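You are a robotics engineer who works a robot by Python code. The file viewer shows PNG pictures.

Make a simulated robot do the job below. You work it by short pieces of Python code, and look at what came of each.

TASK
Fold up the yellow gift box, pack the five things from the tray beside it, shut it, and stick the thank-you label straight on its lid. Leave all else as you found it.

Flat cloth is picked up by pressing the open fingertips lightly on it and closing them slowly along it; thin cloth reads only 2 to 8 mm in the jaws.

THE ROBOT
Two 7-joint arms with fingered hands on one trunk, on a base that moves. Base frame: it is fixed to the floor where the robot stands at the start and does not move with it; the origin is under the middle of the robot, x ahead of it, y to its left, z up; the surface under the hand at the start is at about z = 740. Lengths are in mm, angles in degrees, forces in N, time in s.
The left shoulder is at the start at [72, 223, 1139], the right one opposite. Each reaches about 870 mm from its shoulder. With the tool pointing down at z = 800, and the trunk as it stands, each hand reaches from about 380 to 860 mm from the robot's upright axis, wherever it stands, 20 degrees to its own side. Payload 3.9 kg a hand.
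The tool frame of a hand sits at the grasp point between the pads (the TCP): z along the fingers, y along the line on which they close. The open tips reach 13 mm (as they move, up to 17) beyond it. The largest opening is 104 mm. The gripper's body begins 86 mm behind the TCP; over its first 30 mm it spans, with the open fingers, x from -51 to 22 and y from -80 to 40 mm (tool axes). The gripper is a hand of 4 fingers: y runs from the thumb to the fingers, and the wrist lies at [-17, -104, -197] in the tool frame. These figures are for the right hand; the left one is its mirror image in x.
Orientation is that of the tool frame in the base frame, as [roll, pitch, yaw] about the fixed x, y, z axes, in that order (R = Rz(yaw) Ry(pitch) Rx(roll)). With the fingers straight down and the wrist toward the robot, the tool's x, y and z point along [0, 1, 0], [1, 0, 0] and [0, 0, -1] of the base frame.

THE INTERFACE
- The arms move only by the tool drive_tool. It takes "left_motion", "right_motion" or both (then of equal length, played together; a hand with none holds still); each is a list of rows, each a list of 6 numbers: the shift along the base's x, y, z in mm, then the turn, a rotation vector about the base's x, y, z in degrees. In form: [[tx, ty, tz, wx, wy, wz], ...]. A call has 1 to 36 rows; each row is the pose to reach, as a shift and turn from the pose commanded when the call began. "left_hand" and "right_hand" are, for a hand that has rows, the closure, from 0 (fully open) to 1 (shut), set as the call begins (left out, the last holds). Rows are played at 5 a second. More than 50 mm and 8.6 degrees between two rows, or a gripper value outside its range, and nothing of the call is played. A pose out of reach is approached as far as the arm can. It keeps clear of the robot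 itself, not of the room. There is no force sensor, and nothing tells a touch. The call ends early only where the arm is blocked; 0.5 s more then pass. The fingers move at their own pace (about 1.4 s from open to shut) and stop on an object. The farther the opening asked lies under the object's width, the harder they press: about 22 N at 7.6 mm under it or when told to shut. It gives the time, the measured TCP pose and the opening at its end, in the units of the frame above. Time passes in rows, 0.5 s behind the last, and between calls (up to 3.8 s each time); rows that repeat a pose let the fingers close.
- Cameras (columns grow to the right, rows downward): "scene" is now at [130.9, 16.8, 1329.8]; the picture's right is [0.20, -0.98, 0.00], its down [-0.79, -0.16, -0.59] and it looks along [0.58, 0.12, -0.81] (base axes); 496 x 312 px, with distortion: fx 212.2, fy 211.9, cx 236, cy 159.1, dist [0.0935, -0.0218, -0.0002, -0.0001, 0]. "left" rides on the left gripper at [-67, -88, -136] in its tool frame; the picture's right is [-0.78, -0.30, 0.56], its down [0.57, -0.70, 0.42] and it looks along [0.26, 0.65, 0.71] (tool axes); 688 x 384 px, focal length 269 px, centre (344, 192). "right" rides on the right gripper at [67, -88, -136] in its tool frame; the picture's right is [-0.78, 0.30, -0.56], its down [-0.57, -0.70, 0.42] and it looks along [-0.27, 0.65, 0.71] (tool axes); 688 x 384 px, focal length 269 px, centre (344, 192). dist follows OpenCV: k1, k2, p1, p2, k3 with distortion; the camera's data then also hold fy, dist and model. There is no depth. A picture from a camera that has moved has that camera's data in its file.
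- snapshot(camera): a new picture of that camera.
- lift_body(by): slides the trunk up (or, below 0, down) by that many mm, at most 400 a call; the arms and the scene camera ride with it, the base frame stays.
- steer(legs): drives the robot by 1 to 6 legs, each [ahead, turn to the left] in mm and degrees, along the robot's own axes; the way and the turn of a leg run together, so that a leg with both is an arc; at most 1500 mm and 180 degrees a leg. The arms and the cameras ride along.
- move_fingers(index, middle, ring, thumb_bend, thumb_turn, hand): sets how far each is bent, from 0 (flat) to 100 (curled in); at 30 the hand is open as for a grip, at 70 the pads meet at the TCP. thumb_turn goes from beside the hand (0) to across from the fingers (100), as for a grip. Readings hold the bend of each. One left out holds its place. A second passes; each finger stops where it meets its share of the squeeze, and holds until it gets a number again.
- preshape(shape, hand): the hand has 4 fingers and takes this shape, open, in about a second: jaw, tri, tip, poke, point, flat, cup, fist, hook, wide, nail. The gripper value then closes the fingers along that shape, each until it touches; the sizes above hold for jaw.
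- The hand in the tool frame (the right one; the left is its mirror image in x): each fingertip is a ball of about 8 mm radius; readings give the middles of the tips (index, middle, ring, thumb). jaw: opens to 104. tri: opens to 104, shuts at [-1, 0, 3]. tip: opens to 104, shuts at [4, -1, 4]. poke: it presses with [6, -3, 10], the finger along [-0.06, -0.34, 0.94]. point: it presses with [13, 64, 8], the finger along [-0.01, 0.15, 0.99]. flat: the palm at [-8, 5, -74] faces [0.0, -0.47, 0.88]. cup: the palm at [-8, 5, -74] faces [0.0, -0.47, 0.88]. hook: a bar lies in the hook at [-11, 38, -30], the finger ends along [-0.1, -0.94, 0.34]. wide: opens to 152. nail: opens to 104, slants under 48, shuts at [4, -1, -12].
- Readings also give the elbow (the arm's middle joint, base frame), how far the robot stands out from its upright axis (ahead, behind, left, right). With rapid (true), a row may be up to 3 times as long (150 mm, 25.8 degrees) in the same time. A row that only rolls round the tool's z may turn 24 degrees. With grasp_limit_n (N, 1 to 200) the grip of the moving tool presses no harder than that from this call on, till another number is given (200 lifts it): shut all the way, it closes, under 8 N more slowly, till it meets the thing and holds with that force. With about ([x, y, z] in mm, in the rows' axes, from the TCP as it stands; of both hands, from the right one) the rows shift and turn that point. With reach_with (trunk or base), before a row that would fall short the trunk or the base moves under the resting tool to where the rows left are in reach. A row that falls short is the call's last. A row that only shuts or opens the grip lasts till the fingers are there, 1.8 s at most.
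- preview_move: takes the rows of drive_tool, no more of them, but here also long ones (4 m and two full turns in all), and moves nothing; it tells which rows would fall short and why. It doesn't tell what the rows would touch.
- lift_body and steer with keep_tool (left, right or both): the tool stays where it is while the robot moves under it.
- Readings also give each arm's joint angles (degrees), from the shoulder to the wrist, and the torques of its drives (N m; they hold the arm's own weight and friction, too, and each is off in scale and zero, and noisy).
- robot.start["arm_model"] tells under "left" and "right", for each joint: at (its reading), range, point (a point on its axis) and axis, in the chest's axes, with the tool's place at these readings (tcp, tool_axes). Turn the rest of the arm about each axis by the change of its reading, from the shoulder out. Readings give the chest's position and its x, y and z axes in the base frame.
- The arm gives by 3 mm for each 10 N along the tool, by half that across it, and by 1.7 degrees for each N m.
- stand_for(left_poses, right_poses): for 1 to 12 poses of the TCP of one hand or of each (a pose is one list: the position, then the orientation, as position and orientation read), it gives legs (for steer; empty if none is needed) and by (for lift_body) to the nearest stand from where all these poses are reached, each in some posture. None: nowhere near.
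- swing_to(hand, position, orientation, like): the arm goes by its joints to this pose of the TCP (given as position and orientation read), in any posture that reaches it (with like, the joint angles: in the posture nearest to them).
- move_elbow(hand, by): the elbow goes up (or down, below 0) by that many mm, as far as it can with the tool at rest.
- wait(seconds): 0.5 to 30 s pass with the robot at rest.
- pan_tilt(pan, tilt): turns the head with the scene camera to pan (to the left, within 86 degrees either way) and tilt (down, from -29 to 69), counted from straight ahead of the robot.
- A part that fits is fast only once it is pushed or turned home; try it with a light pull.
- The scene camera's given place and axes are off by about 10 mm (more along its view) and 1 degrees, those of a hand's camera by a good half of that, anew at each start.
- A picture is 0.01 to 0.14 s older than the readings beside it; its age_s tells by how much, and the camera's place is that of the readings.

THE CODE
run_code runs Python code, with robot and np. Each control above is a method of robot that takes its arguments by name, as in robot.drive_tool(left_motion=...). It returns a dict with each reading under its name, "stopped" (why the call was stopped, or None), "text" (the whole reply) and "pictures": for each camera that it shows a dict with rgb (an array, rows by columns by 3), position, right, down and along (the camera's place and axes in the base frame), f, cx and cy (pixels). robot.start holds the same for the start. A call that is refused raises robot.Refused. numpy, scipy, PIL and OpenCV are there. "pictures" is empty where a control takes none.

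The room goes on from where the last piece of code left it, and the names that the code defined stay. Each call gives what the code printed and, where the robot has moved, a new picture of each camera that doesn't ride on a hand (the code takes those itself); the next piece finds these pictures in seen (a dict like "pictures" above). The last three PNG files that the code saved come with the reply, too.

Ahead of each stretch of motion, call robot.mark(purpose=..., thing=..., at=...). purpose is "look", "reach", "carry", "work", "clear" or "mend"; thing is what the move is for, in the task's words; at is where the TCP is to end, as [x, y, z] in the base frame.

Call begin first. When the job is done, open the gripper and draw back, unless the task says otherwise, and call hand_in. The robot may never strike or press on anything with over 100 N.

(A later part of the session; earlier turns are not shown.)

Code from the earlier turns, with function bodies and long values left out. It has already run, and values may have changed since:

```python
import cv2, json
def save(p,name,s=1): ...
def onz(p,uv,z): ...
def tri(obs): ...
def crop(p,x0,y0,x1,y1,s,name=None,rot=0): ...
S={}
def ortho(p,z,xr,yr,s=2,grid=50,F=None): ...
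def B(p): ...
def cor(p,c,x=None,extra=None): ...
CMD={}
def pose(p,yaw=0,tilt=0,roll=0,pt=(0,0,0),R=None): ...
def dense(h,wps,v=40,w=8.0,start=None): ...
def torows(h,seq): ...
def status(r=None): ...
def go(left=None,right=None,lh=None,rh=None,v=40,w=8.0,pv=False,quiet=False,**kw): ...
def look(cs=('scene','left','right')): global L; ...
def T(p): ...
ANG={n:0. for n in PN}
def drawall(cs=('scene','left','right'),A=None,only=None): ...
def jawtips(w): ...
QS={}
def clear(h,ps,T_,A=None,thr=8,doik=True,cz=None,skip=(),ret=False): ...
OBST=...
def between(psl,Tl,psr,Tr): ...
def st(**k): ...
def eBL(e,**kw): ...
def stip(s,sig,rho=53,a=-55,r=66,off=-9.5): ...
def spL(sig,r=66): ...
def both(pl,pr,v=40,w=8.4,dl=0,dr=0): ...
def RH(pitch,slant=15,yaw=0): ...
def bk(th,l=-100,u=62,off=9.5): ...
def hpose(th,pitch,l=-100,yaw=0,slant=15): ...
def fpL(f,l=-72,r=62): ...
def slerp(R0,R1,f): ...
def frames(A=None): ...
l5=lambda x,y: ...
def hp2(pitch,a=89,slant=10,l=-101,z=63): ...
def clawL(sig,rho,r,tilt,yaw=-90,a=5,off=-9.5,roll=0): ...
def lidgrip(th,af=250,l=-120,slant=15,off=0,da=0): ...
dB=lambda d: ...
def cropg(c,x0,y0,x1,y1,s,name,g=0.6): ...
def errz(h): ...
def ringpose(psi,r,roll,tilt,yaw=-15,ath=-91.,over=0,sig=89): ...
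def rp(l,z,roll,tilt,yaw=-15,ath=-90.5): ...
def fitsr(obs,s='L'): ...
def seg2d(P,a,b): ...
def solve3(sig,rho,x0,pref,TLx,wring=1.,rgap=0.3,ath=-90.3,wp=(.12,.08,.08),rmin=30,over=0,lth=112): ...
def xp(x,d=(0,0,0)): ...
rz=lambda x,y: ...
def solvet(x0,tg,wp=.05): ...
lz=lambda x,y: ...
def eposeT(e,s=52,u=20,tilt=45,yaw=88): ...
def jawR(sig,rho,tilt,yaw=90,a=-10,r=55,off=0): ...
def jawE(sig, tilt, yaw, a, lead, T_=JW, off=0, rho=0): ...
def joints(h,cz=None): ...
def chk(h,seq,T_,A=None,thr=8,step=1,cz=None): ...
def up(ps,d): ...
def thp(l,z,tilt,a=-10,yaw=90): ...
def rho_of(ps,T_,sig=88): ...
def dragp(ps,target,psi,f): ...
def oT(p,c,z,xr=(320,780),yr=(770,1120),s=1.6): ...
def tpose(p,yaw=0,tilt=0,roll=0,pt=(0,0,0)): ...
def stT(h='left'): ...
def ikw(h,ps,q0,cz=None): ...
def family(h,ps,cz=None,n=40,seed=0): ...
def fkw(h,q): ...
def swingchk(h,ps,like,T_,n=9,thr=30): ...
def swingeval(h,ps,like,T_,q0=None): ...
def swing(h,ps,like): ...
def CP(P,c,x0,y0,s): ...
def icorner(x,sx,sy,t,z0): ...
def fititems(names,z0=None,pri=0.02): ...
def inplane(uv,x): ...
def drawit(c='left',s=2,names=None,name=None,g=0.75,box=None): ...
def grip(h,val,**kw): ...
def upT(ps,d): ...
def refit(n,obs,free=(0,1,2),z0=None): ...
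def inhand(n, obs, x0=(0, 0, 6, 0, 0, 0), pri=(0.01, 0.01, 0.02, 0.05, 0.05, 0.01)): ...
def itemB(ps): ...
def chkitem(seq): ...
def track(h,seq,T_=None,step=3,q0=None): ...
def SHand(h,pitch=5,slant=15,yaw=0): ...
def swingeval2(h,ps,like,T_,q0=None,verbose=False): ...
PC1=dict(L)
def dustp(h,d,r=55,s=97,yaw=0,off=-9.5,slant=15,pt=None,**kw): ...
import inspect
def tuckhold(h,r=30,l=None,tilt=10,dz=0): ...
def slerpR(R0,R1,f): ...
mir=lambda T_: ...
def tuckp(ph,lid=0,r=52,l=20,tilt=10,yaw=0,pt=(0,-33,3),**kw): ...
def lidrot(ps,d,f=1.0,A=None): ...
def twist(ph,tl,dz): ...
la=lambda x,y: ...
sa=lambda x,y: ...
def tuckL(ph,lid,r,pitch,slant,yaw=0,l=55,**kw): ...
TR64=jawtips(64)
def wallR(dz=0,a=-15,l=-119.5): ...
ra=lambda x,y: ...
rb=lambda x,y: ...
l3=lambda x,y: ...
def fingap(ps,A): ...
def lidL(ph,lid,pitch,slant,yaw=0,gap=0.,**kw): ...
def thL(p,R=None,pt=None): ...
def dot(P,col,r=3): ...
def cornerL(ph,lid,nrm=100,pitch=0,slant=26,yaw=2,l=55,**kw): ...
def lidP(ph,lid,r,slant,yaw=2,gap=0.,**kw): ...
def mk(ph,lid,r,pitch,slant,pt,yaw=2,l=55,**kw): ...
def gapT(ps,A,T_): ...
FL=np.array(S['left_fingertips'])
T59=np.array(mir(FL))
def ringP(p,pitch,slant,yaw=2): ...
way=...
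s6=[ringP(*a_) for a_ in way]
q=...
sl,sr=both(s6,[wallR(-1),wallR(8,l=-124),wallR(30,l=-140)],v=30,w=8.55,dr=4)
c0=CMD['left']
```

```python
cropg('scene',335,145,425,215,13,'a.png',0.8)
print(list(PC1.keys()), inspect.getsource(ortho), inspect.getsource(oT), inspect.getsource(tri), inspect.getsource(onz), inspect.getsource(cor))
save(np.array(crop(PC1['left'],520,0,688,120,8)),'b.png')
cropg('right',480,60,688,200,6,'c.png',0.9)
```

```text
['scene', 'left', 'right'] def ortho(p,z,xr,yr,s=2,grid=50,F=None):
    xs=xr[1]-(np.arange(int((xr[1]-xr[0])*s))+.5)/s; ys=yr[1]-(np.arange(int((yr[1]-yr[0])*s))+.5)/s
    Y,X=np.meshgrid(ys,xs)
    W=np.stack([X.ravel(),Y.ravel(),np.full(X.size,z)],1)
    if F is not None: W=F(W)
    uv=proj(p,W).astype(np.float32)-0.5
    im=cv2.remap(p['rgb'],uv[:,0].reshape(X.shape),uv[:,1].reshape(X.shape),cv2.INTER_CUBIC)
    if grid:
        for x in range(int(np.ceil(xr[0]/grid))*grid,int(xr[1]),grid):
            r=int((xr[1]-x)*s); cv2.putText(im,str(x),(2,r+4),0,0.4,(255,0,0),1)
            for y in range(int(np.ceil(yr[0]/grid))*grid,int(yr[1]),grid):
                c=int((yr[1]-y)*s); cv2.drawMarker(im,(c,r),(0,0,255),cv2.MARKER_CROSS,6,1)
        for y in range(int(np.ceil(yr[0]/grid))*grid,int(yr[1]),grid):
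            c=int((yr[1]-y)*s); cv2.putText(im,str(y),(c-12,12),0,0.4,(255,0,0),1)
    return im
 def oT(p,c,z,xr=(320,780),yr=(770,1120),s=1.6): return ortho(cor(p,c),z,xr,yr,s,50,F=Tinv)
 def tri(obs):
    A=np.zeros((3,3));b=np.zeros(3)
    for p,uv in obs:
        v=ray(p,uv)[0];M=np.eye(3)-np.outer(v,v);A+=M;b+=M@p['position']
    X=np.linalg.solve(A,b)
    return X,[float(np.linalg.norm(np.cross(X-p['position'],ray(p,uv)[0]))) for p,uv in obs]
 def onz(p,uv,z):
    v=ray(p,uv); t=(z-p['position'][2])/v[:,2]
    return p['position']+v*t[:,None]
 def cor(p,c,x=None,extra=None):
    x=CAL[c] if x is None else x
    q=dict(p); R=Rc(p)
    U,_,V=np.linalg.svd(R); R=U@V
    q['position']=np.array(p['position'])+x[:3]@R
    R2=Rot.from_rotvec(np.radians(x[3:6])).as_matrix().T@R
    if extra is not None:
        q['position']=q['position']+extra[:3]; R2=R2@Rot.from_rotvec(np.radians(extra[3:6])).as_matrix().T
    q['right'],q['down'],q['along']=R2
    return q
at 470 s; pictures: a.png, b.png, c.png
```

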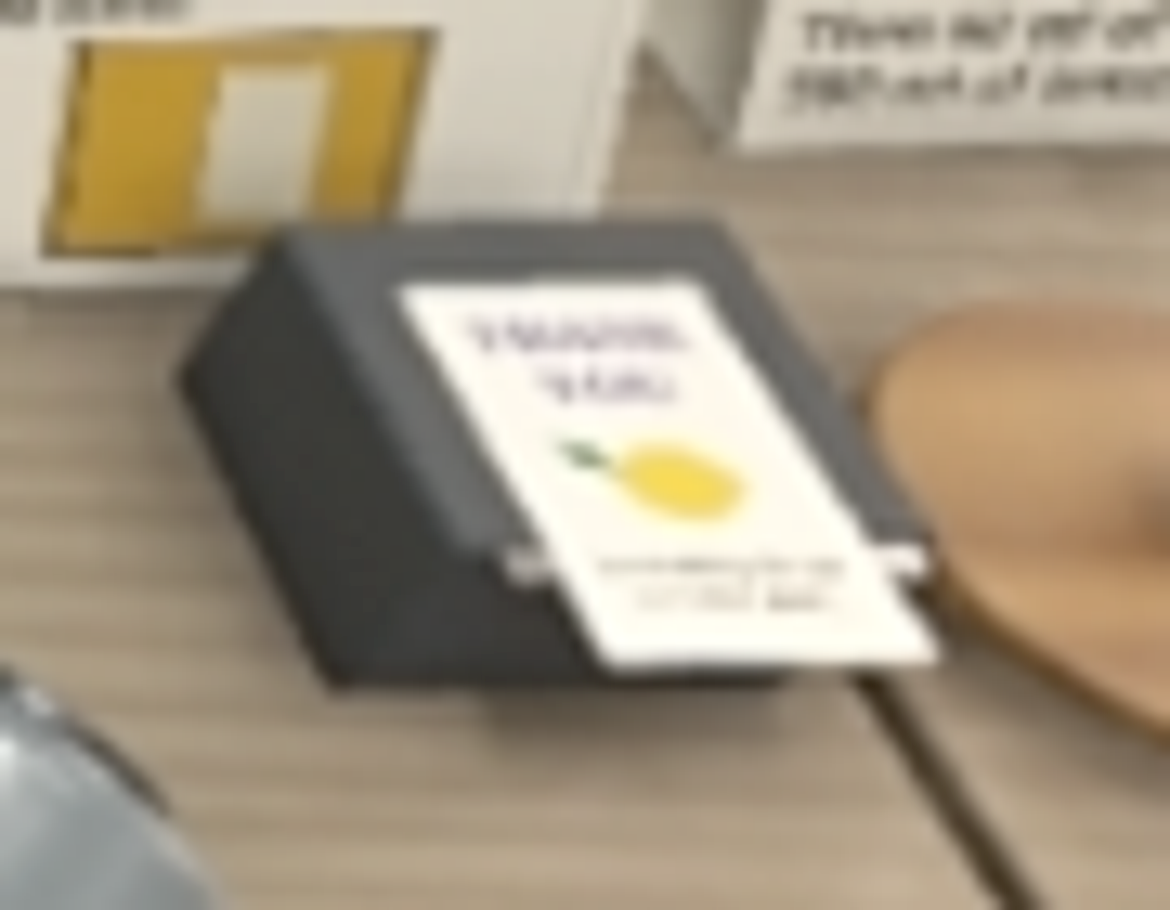

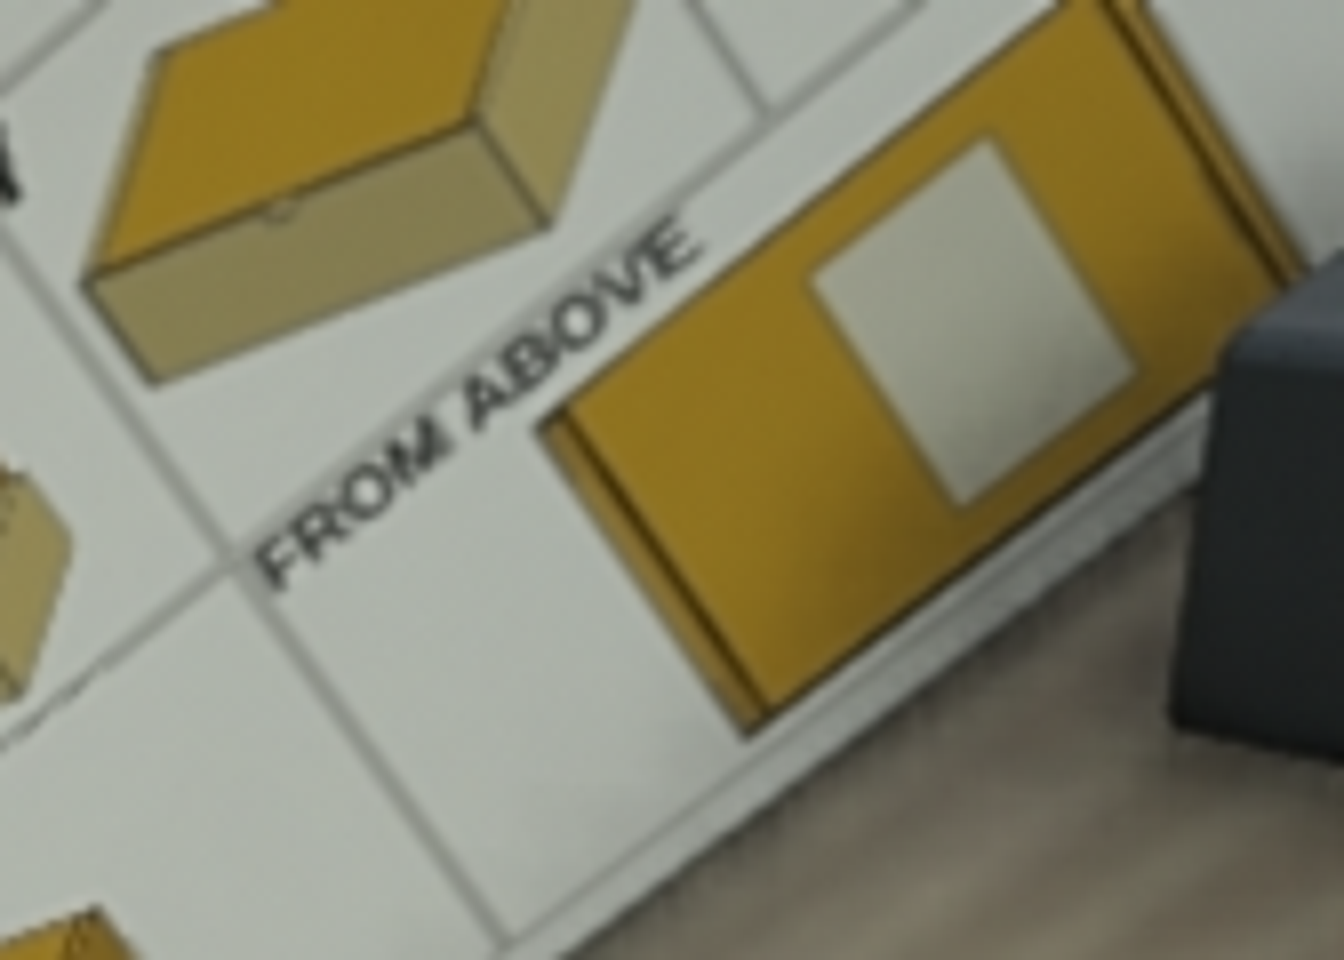

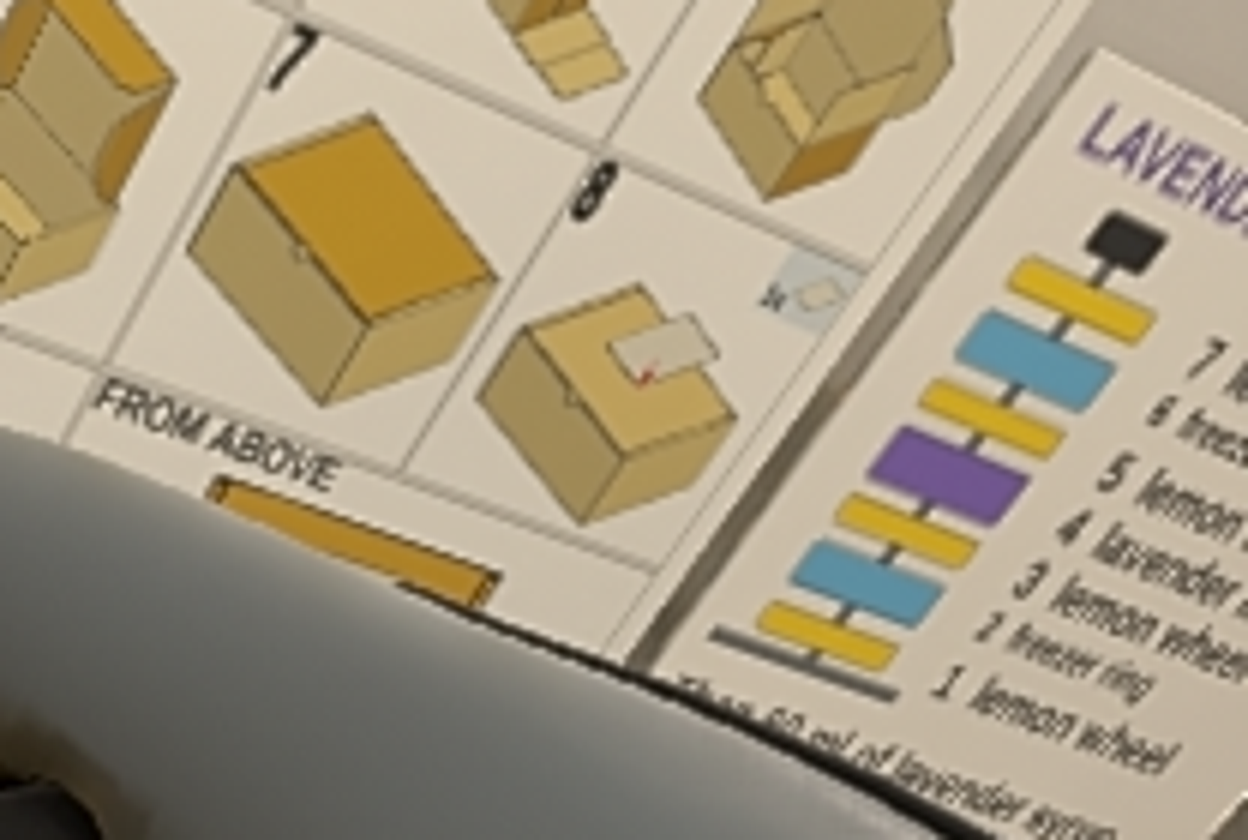

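```python
H=lambda p:np.array([*p,1.]); ln=lambda a,b:np.cross(H(a),H(b)); ix=lambda l,m:(lambda x:x[:2]/x[2])(np.cross(l,m))
top=ln((536,430),(1062,0)); rgt=ln((1143,0),(1310,258)); bot=ln((748,741),(1212,388))
src=np.float32([(536,430),ix(top,rgt),ix(bot,rgt),(748,741)]); dst=np.float32([(81,122.5),(81,-122.5),(-81,-122.5),(-81,122.5)])
M=cv2.getPerspectiveTransform(src,dst); lab=cv2.perspectiveTransform(np.float32([[(808,280),(990,131),(1140,372),(963,512)]]),M)[0]; print(lab.round(1),lab.mean(0).round(1))
cS=cor(L['scene'],'scene'); sc=lambda x,y:(335+x/13,145+y/13)
print('base',T(onz(cS,[sc(178,378),sc(333,693),sc(780,690)],739)).round())
for z in (55,65,75,85):
    P=T(onz(cS,[sc(398,286),sc(700,282),sc(940,660),sc(608,668)],739+z)); print(z,P[:,:2].round().tolist(),np.linalg.norm(P-np.roll(P,-1,0),axis=1).round(),'top',T(onz(cS,[sc(283,230),sc(720,222),sc(460,552),sc(935,545)],739+z))[:,:2].round().tolist())
```

```text
[[ 57.7  16.6]
 [ 58.3 -59.8]
 [-57.6 -57.6]
 [-58.9  16.5]] [ -0.1 -21. ]
base [[ 704.  -45.  739.]
 [ 597.  -45.  739.]
 [ 597. -162.  739.]]
55 [[695.0, -79.0], [694.0, -161.0], [574.0, -158.0], [572.0, -77.0]] [ 81. 120.  80. 122.] top [[716.0, -57.0], [715.0, -177.0], [607.0, -57.0], [607.0, -175.0]]
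65 [[687.0, -71.0], [686.0, -151.0], [568.0, -148.0], [567.0, -69.0]] [ 80. 118.  79. 120.] top [[707.0, -49.0], [707.0, -167.0], [601.0, -49.0], [601.0, -166.0]]
75 [[679.0, -63.0], [679.0, -142.0], [562.0, -139.0], [561.0, -61.0]] [ 79. 117.  78. 118.] top [[699.0, -41.0], [699.0, -158.0], [594.0, -42.0], [595.0, -156.0]]
85 [[671.0, -55.0], [671.0, -133.0], [556.0, -130.0], [555.0, -53.0]] [ 77. 115.  76. 116.] top [[691.0, -34.0], [691.0, -148.0], [588.0, -34.0], [588.0, -146.0]]
at 470 s; pictures: none, as the robot has not moved
```

```python
print(OBST)
ANG.update(back=90.,lid=90.,tuck=88.)
T35=jawtips(35); T0=jawtips(0)
g0=tpose((505,-72,140),0,32); g1=tpose((535,-101,82),0,58); g2=tpose((578,-101,76),0,58)
mid=tpose((495,120,150),0,16,8)
sR=dense('right',[g0,g1,g2],v=45); q=track('right',sR,step=3)
for p in (g1,g2): print(clear('right',p,T35,thr=40,doik=False))
pl=pose((-40,-21,125),0,58); sR2=dense('right',[tpose((545,-101,135),0,58),tpose((500,200,160),-4,58),up(pl,(0,0,25)),pl],v=45,start=g2); track('right',sR2,step=3,q0=q)
for yw,tl in [(-60,10),(-80,10)]:
    pL=pose((36,-21,93),yw,tl); qq,e,P=ikw('left',pL,np.array([0,20,-10,110,30,-60,-20.])); QS.clear(); print(yw,qq.round(),round(e),between(pL,jawtips(10),pl,T0))
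```

```text
[('TRAY', array([340, 800, 700]), array([ 755, 1090,  770])), ('CARD', array([ 740, -170,  700]), array([ 900,  250, 1040])), ('DISP', array([ 590, -160,  700]), array([705, -40, 825])), ('WALL', array([-500, 1110,    0]), array([1000, 1300, 2000])), ('BACK', array([ 940, -500,    0]), array([1100, 1300, 2000]))]
0 [503. 241. 126.] [-16.  40. -32. 137.  -5. -68.  67.] e 0 elbow [ 91.  18. 252.] 
3 [504. 107. 132.] [-35.  50. -10. 134.  -3. -39.  60.] e 0 elbow [ 15. -18. 321.] 
6 [505. -27. 138.] [-45.  51.   6. 119.  -2.  -8.  54.] e 0 elbow [-15. -20. 351.] 
9 [520. -86. 111.] [-35.  36.   8.  99.  -2.  18.  40.] e 0 elbow [  3.  27. 282.] 
12 [ 578. -101.   76.] [-17.  30.   6.  75.   1.  36.  29.] e 0 elbow [ 85.  47. 234.] 
DISP indexT:33
DISP indexT:2
0 [ 562. -101.  106.] [-22.  30.   8.  83.   1.  33.  32.] e 0 elbow [ 58.  45. 243.] 
3 [532. -15. 142.] [-33.  19.   7. 106.  -6.  22.  28.] e 0 elbow [ -1. 104. 241.] 
6 [513. 114. 153.] [-42.  -0.  -5. 119. -16.  16.  16.] e 0 elbow [-32. 211. 244.] 
9 [499. 242. 158.] [-54. -19. -25. 120. -26.  20.   1.] e 0 elbow [-41. 320. 288.] 
12 [495. 370. 152.] [-58. -20. -45. 116.   8.  24. -47.] e 0 elbow [-46. 337. 304.] 
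14 [494. 412. 125.] [-52. -19. -47. 108.  19.  32. -57.] e 0 elbow [-32. 329. 286.] 
-60 [ 10.  13. -29. 109.  40. -69. -31.] 0 hands cam/indexP:29
-80 [ 18.  13. -26. 101.  57. -79. -50.] 0 hands thumbB/indexT:45
at 470 s; pictures: none, as the robot has not moved
```

```python
for nm,p in (('g0',g0),('g2',g2),('pl',pl)):
    print(nm); family('right',p,n=60)
robot.preview_move(right_motion=torows('right',dense('right',[g0,g1,g2],v=45)))['text']
```

```text
g0
   [ -5.  -9.  52. 123.  52. -69. -53.] elbow [139. 211. 190.] margin 14
   [-25.  11.  33. 123.  61. -46. -38.] elbow [ 35. 126. 217.] margin 21
   [ 28. -17.  83. 122.  38. -90. -71.] elbow [278. 260. 228.] margin 6
   [-31.  19.  28. 122.  62. -38. -33.] elbow [ 10.  92. 240.] margin 22
   [-40.  39.  18. 121.  58. -18. -14.] elbow [-19.  18. 307.] margin 23
   [-45.  51.  10. 116.  19.  -2.  31.] elbow [-15. -20. 351.] margin 21
   [  74.    4.  127.  114.    1. -106. -110.] elbow [435. 207. 387.] margin 9
   [ -51.   72.   20.  107. -157.   -5. -130.] elbow [ 25. -75. 443.] margin 7
   [ -52.   78.   15.  103. -129.  -13. -154.] elbow [ 41. -83. 463.] margin 14
   [  89.   29.  144.  108.  -26. -101. -135.] elbow [445. 118. 495.] margin 3
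   [   1.  -10.   68.  105. -119.   72.  104.] elbow [162. 213. 190.] margin 13
   [-29.  20.  32. 102. -90.  37. 115.] elbow [ 17.  85. 239.] margin 37
   [-37.  35.  21. 102. -71.  22. 110.] elbow [ -8.  27. 291.] margin 29
   [-41.  45.  14. 104. -48.  11.  94.] elbow [-12.  -5. 327.] margin 25
   [-44.  50.   9. 109. -14.   4.  64.] elbow [-13. -19. 348.] margin 22
   [-57.  83.  16. 120. 121.  18. -43.] elbow [ 51. -86. 487.] margin 9
   [  80.  114. -139.  123.  111.   41.  -22.] elbow [147. -86. 563.] margin 8
   [  60.  113. -119.  124.  113.   42.  -21.] elbow [153. -86. 566.] margin 20
   [  41.  113. -100.  125.  114.   43.  -21.] elbow [156. -86. 567.] margin 19
   [ 10. 113. -68. 124. 117.  44. -20.] elbow [160. -85. 569.] margin 20
   [155. 108. 144. 118. 112.  44. -20.] elbow [166. -82. 572.] margin 3
g2
   [ -4.   5.  50.  87. 105. -52. -96.] elbow [140. 142. 193.] margin 28
   [ 15.  -5.  76.  88.  82. -70. -95.] elbow [227. 192. 200.] margin 18
   [ -11.   13.   40.   85.  117.  -44. -101.] elbow [111. 109. 203.] margin 36
   [ 22.  -6.  85.  88.  75. -76. -96.] elbow [258. 200. 210.] margin 17
   [  49.    4.  122.   84.   46.  -98. -109.] elbow [367. 177. 283.] margin 17
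   [ -18.   50.    2.   70. -161.  -40. -147.] elbow [ 92. -29. 297.] margin 3
   [ -15.   59.  -14.   67. -139.  -46. -157.] elbow [113. -54. 327.] margin 15
   [  21.   78.  -86.   65.  -89.  -71. -168.] elbow [215. -81. 401.] margin 4
   [  1.   4.  50.  65. -66.  56.  60.] elbow [168. 150. 193.] margin 27
   [ -7.  10.  34.  67. -47.  48.  54.] elbow [134. 122. 198.] margin 33
   [ 16.  -3.  80.  65. -93.  71.  62.] elbow [235. 183. 202.] margin 20
   [-10.  15.  26.  68. -35.  44.  49.] elbow [117. 103. 204.] margin 38
   [ 19.  -4.  84.  65. -96.  73.  62.] elbow [244. 185. 205.] margin 19
   [-11.  17.  23.  69. -31.  43.  47.] elbow [112.  97. 207.] margin 40
   [-16.  26.  10.  73.  -9.  38.  35.] elbow [ 91.  62. 224.] margin 49
   [-18.  34.   1.  77.  13.  35.  22.] elbow [ 80.  30. 246.] margin 48
   [-17.  59. -23.  85.  62.  44.  -5.] elbow [100. -50. 324.] margin 49
   [ -6.  72. -46.  87.  82.  56. -10.] elbow [145. -78. 371.] margin 57
   [ 12.  79. -72.  88.  94.  67. -11.] elbow [191. -85. 402.] margin 48
   [  40.   78. -111.   87.  108.   80.   -8.] elbow [257. -75. 427.] margin 35
pl
   [  -9.   18.  -61.   95. -100.  -69.  108.] elbow [109. 127. 198.] margin 41
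   [ -26.    6.  -45.   96. -124.  -51.  116.] elbow [ 31. 188. 211.] margin 29
   [ 10.  25. -79.  96. -82. -87. 108.] elbow [203.  95. 211.] margin 28
   [ -28.    5.  -44.   97. -126.  -50.  117.] elbow [ 26. 194. 213.] margin 28
   [ 11.  26. -81.  96. -80. -89. 108.] elbow [212.  94. 214.] margin 26
   [ -29.    4.  -42.   97. -128.  -48.  118.] elbow [ 20. 200. 215.] margin 27
   [ 14.  26. -83.  96. -78. -91. 108.] elbow [222.  93. 216.] margin 24
   [ -36.   -3.  -36.   98. -143.  -41.  127.] elbow [ -3. 236. 230.] margin 20
   [ 23.  27. -92.  97. -70. -99. 111.] elbow [264.  93. 232.] margin 16
   [-12.  19. -62. 117.  85.  67. -93.] elbow [ 94. 124. 201.] margin 27
   [-32.   3. -52. 115.  65.  46. -87.] elbow [  5. 207. 222.] margin 26
   [ 15.  29. -80. 118. 104.  93. -91.] elbow [232.  83. 223.] margin 22
   [-43.  -9. -48. 113.  44.  36. -75.] elbow [-26. 273. 253.] margin 14
   [ 38.  28. -96. 116. 121. 112. -84.] elbow [334. 102. 271.] margin 3
   [-48. -15. -47. 110.  30.  33. -65.] elbow [-32. 306. 272.] margin 8
at 470 s; pictures: scene
```

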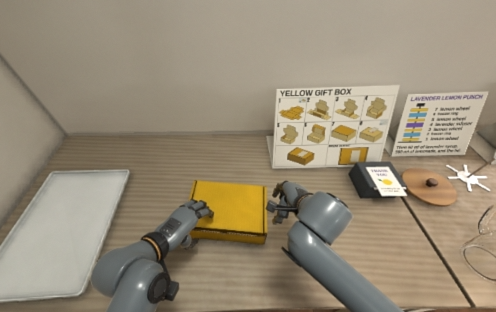

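```python
g0=tpose((508,-88,135),0,36)
wL=pose((36,95,150),-78,10)
m=(tpose((500,110,150))[0],slerpR(CMD['right'][1],g0[1],0.45))
sl,sr=both([up(CMD['left'],(5,3,28)),wL],[m,g0],v=45)
chk('left',sl,jawtips(40),thr=8); chk('right',sr,T35,thr=15); track('left',sl,step=3)
robot.mark(purpose='reach',thing='thank-you label',at=g2[0].tolist())
go(left=sl,right=sr,v=50,w=8.55,rh=0.64,lh=0.85)
look(['scene','left','right'])
```

```text
0 [465. 500. 130.] [-35.  12. -27. 140.  17. -45. -15.] e 0 elbow [-13. 674. 234.] 
3 [516. 507. 138.] [-11.  27. -18. 132.  48. -60. -25.] e 0 elbow [112. 761. 219.] 
6 [567. 515. 147.] [ 11.  32. -17. 115.  71. -76. -43.] e 0 elbow [230. 781. 241.] 
8 [584. 517. 150.] [ 19.  32. -18. 108.  76. -81. -49.] e 0 elbow [266. 777. 254.] 
t 472.9 rows 9 chest z 1219.0
 left B=[ 36.4  95.  151.1] err=[0.4 0.  1.1] rot=[-0.2 -0.  -0.1] w=21.4 wide bend=[61.0, 61.0, 61.0, 61.0, 100.0]
   q=[20.2, 36.4, -21.0, 108.1, 79.0, -77.4, -47.9] tq=[11.87, 5.42, 6.74, 6.76, 0.14, 0.48, -0.05]
   tipsB=[[32.8, 73.8, 150.1], [51.5, 77.4, 150.7], [70.7, 82.6, 154.5], [32.2, 114.2, 144.8]]
 right B=[  35.3 -516.2  134.1] err=[-1.8 -1.  -0.9] rot=[ 0.  -0.2  0.1] w=37.9 jaw bend=[56.0, 56.0, 56.0, 56.0, 100.0]
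   q=[-41.7, 47.0, 9.2, 106.6, -1.9, 7.9, 49.2] tq=[0.59, 6.54, 6.33, 4.73, -0.31, 0.76, -0.1]
   tipsB=[[58.0, -504.1, 146.2], [60.4, -523.9, 146.6], [60.5, -545.5, 150.5], [15.7, -518.5, 115.2]]
at 473 s; pictures: scene, scene.png, left.png, right.png
```

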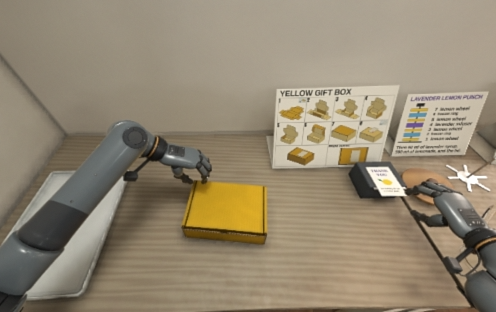

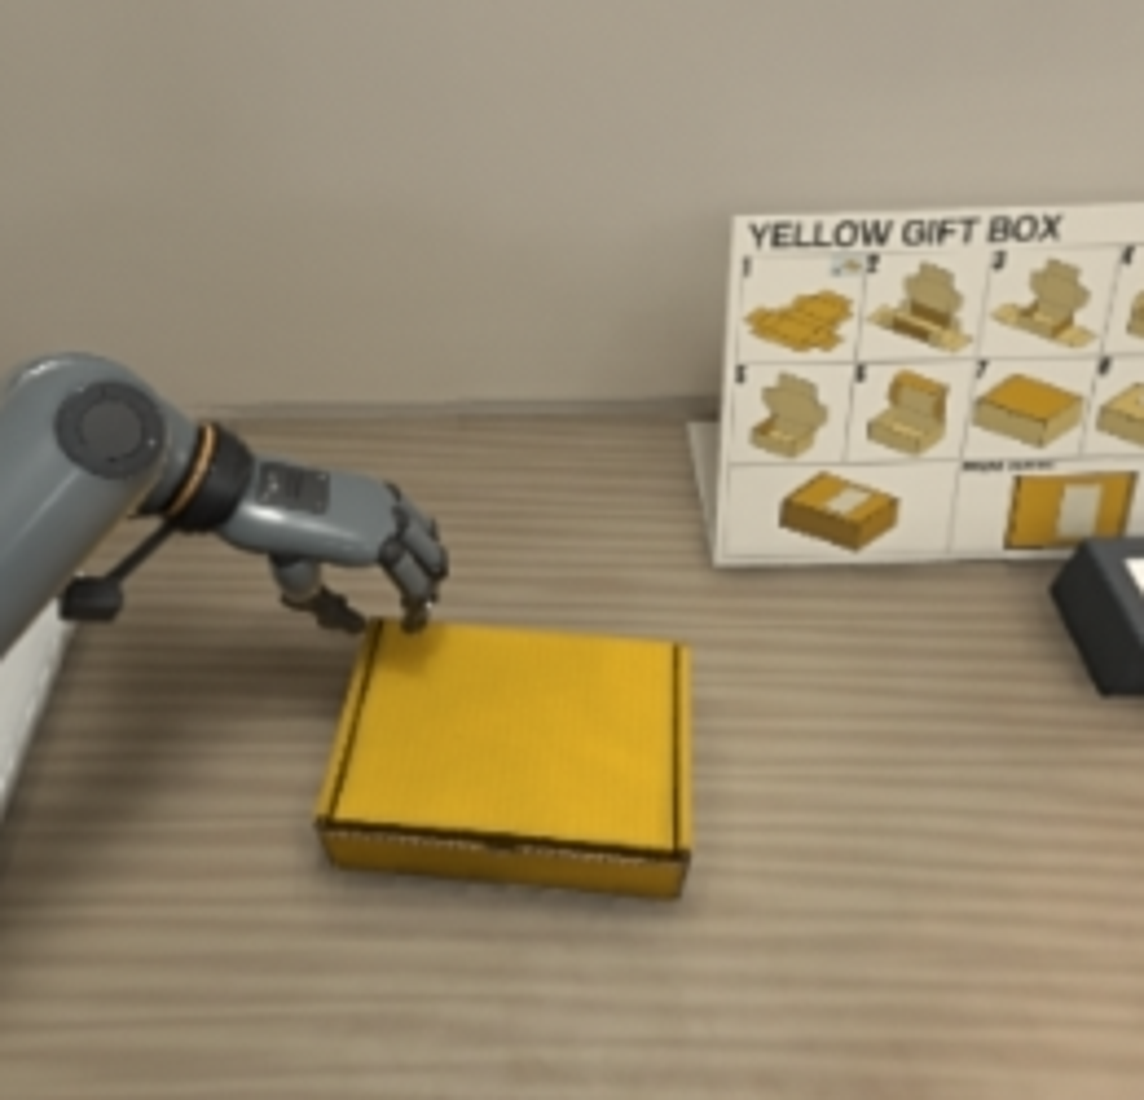

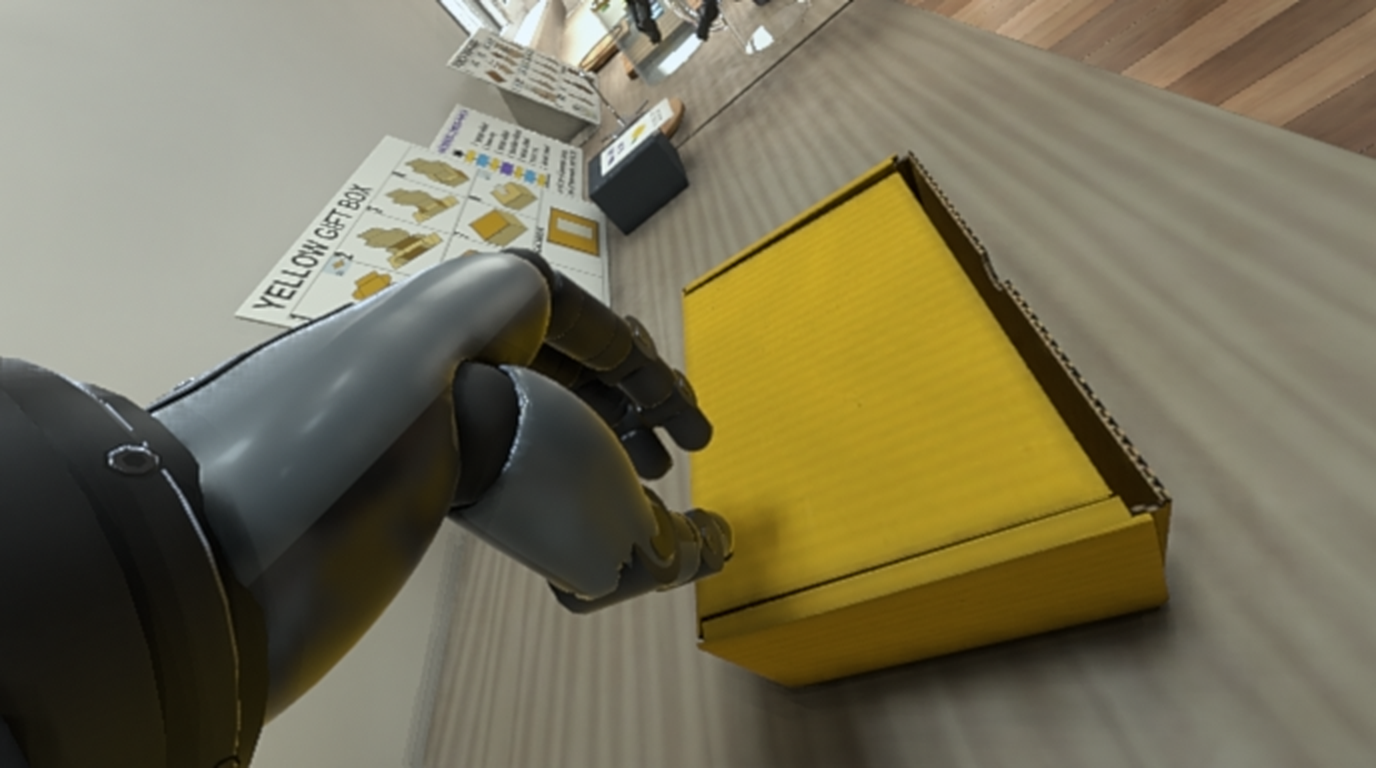

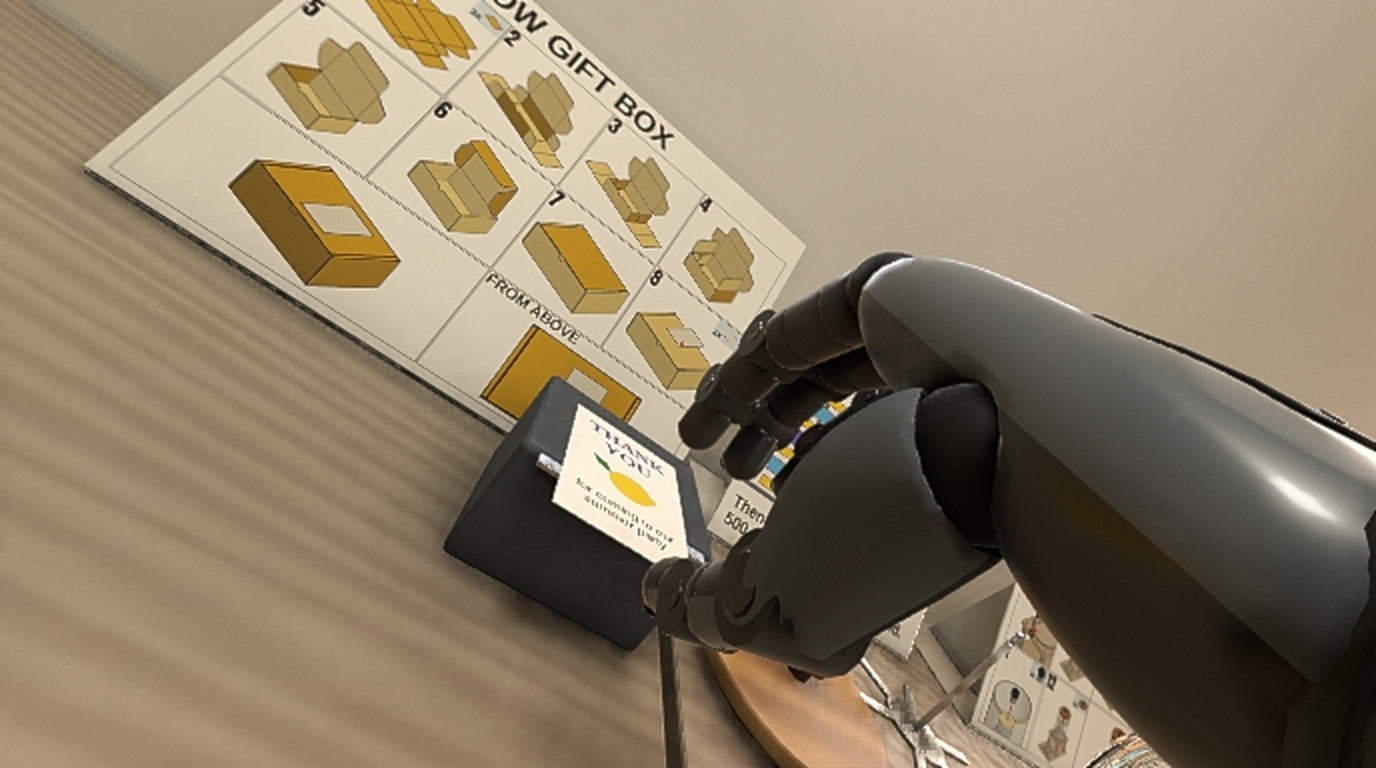

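```python
cropg('right',215,180,365,330,7,'a.png',0.7); cropg('scene',335,145,425,215,13,'b.png',1.0); cropg('left',285,40,355,120,12,'c.png',0.8)
```

```text
at 473 s; pictures: a.png, b.png, c.png
```

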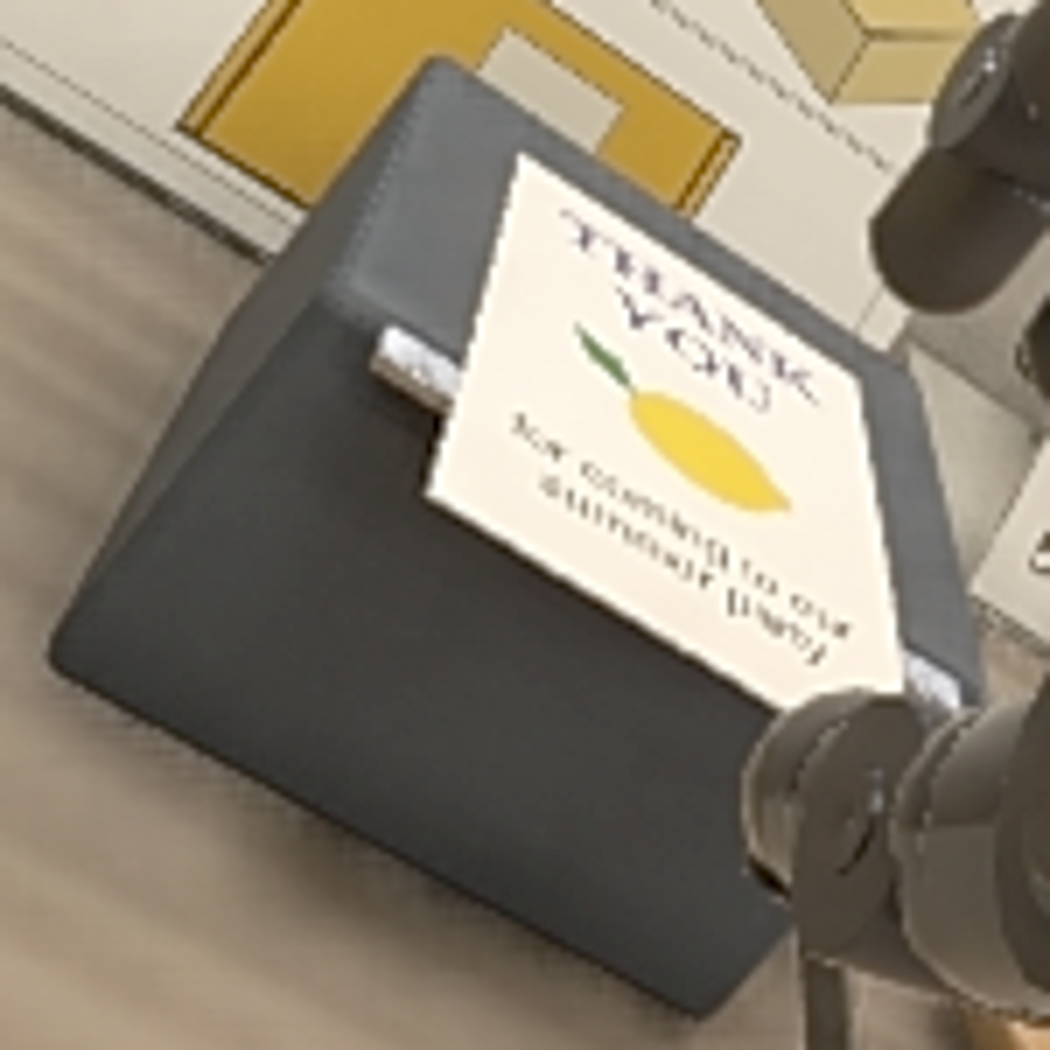

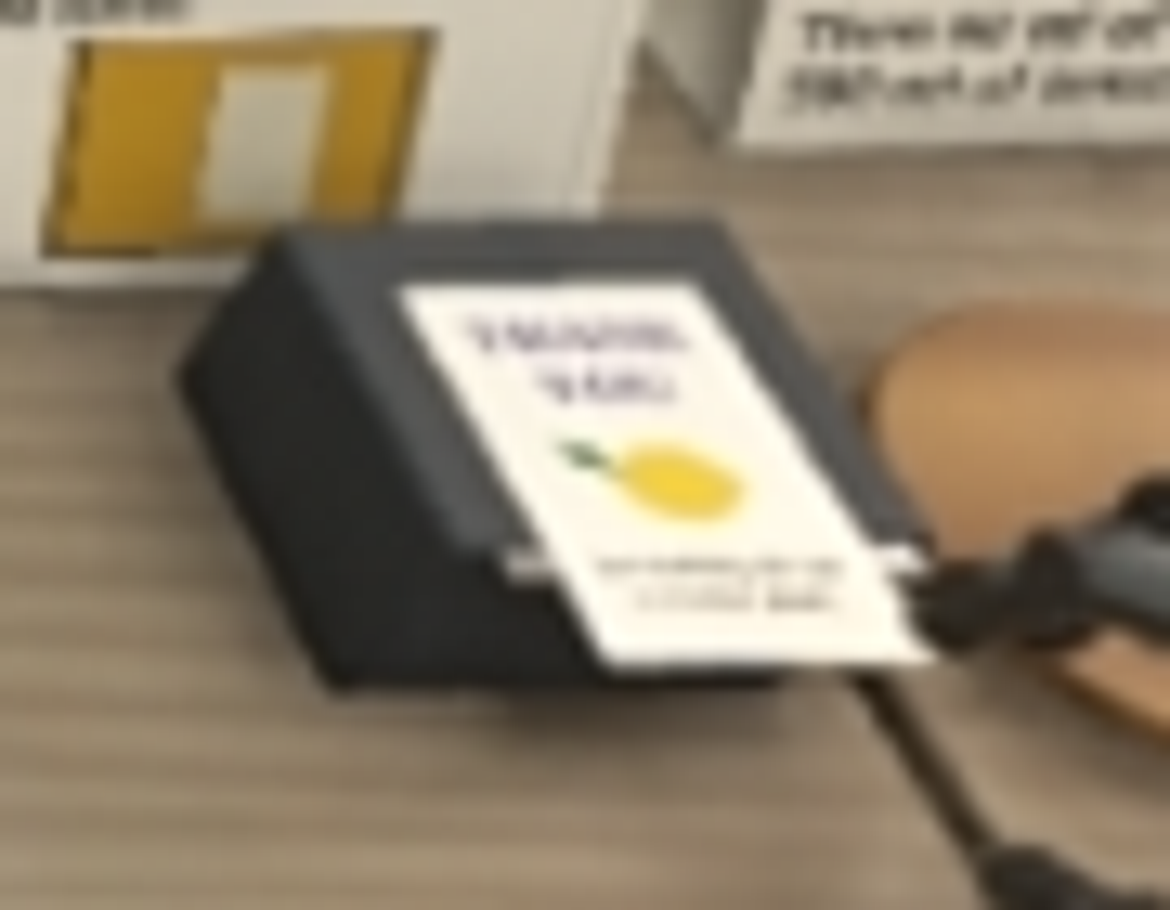

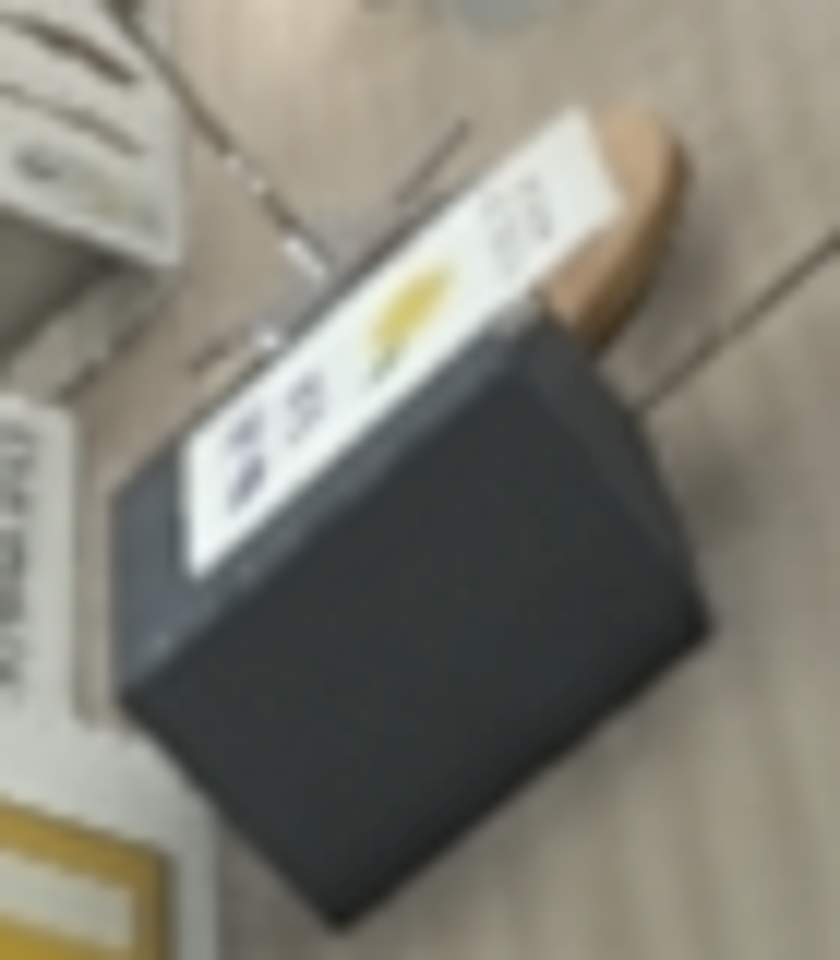

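```python
status()
```

```text
 left B=[ 36.4  95.  151.1] err=[0.4 0.  1.1] rot=[-0.2 -0.  -0.1] w=21.4 wide bend=[61.0, 61.0, 61.0, 61.0, 100.0]
   q=[20.2, 36.4, -21.0, 108.1, 79.0, -77.4, -47.9] tq=[11.87, 5.42, 6.74, 6.76, 0.14, 0.48, -0.05]
   tipsB=[[32.8, 73.8, 150.1], [51.5, 77.4, 150.7], [70.7, 82.6, 154.5], [32.2, 114.2, 144.8]]
 right B=[  35.3 -516.2  134.1] err=[-1.8 -1.  -0.9] rot=[ 0.  -0.2  0.1] w=37.9 jaw bend=[56.0, 56.0, 56.0, 56.0, 100.0]
   q=[-41.7, 47.0, 9.2, 106.6, -1.9, 7.9, 49.2] tq=[0.59, 6.54, 6.33, 4.73, -0.31, 0.76, -0.1]
   tipsB=[[58.0, -504.1, 146.2], [60.4, -523.9, 146.6], [60.5, -545.5, 150.5], [15.7, -518.5, 115.2]]
at 473 s; pictures: none, as the robot has not moved
```

```python
def uvr(x,y): return (215+x/7,180+y/7)
def uvs(x,y): return (335+x/13,145+y/13)
def uvl(x,y): return (285+x/12,40+y/12)
Cc={c:cor(L[c],c) for c in L}
obs={'FL':[('right',uvr(520,152)),('scene',uvs(398,286)),('left',uvl(195,580))],
'FR':[('right',uvr(858,378)),('scene',uvs(698,281)),('left',uvl(183,440))],
'NL':[('right',uvr(427,493)),('scene',uvs(608,668)),('left',uvl(625,208))],
'NR':[('scene',uvs(937,660)),('left',uvl(578,107))]}
LC={}
for k,o in obs.items():
    X,res=tri([(Cc[c],uv) for c,uv in o]); LC[k]=T(X)-[0,0,739]; print(k,LC[k].round(1),np.round(res,1))
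    if len(o)==3:
        for i,j in((0,1),(0,2),(1,2)):
            X,res=tri([(Cc[o[m][0]],o[m][1]) for m in (i,j)]); print('   ',o[i][0],o[j][0],(T(X)-[0,0,739]).round(1),np.round(res,1))
for a,b in(('FL','FR'),('NL','NR'),('FL','NL'),('FR','NR')): print(a,b,np.linalg.norm(LC[a]-LC[b]).round(1),(LC[a]-LC[b]).round(1))
save(L['left'],'left.png',2); save(L['right'],'right.png',2); crop(L['scene'],0,0,496,312,2.8,'scene.png')
```

```text
FL [677.9 -61.8  76. ] [0.5 0.8 1. ]
    right scene [677.6 -61.7  76.8] [0.4 0.4]
    right left [677.6 -61.3  75.8] [0.6 0.6]
    scene left [678.5 -63.4  75. ] [0.6 0.6]
FR [ 676.7 -138.3   77.9] [0.8 0.8 0.1]
    right scene [ 676.5 -138.1   78. ] [0.8 0.8]
    right left [ 676.6 -137.6   77.8] [0.3 0.3]
    scene left [ 677.1 -139.6   77.6] [0. 0.]
NL [561.5 -61.5  75.3] [1.  0.6 0.6]
    right scene [560.4 -61.   76.5] [0.6 0.6]
    right left [561.9 -61.6  75.3] [0.7 0.7]
    scene left [561.5 -62.   74.4] [0.2 0.2]
NR [ 563.  -139.4   74.4] [0.3 0.3]
FL FR 76.5 [ 1.2 76.4 -1.9]
NL NR 77.9 [-1.5 77.9  0.9]
FL NL 116.4 [116.4  -0.3   0.7]
FR NR 113.8 [113.7   1.1   3.5]
at 473 s; pictures: left.png, right.png, scene.png
```

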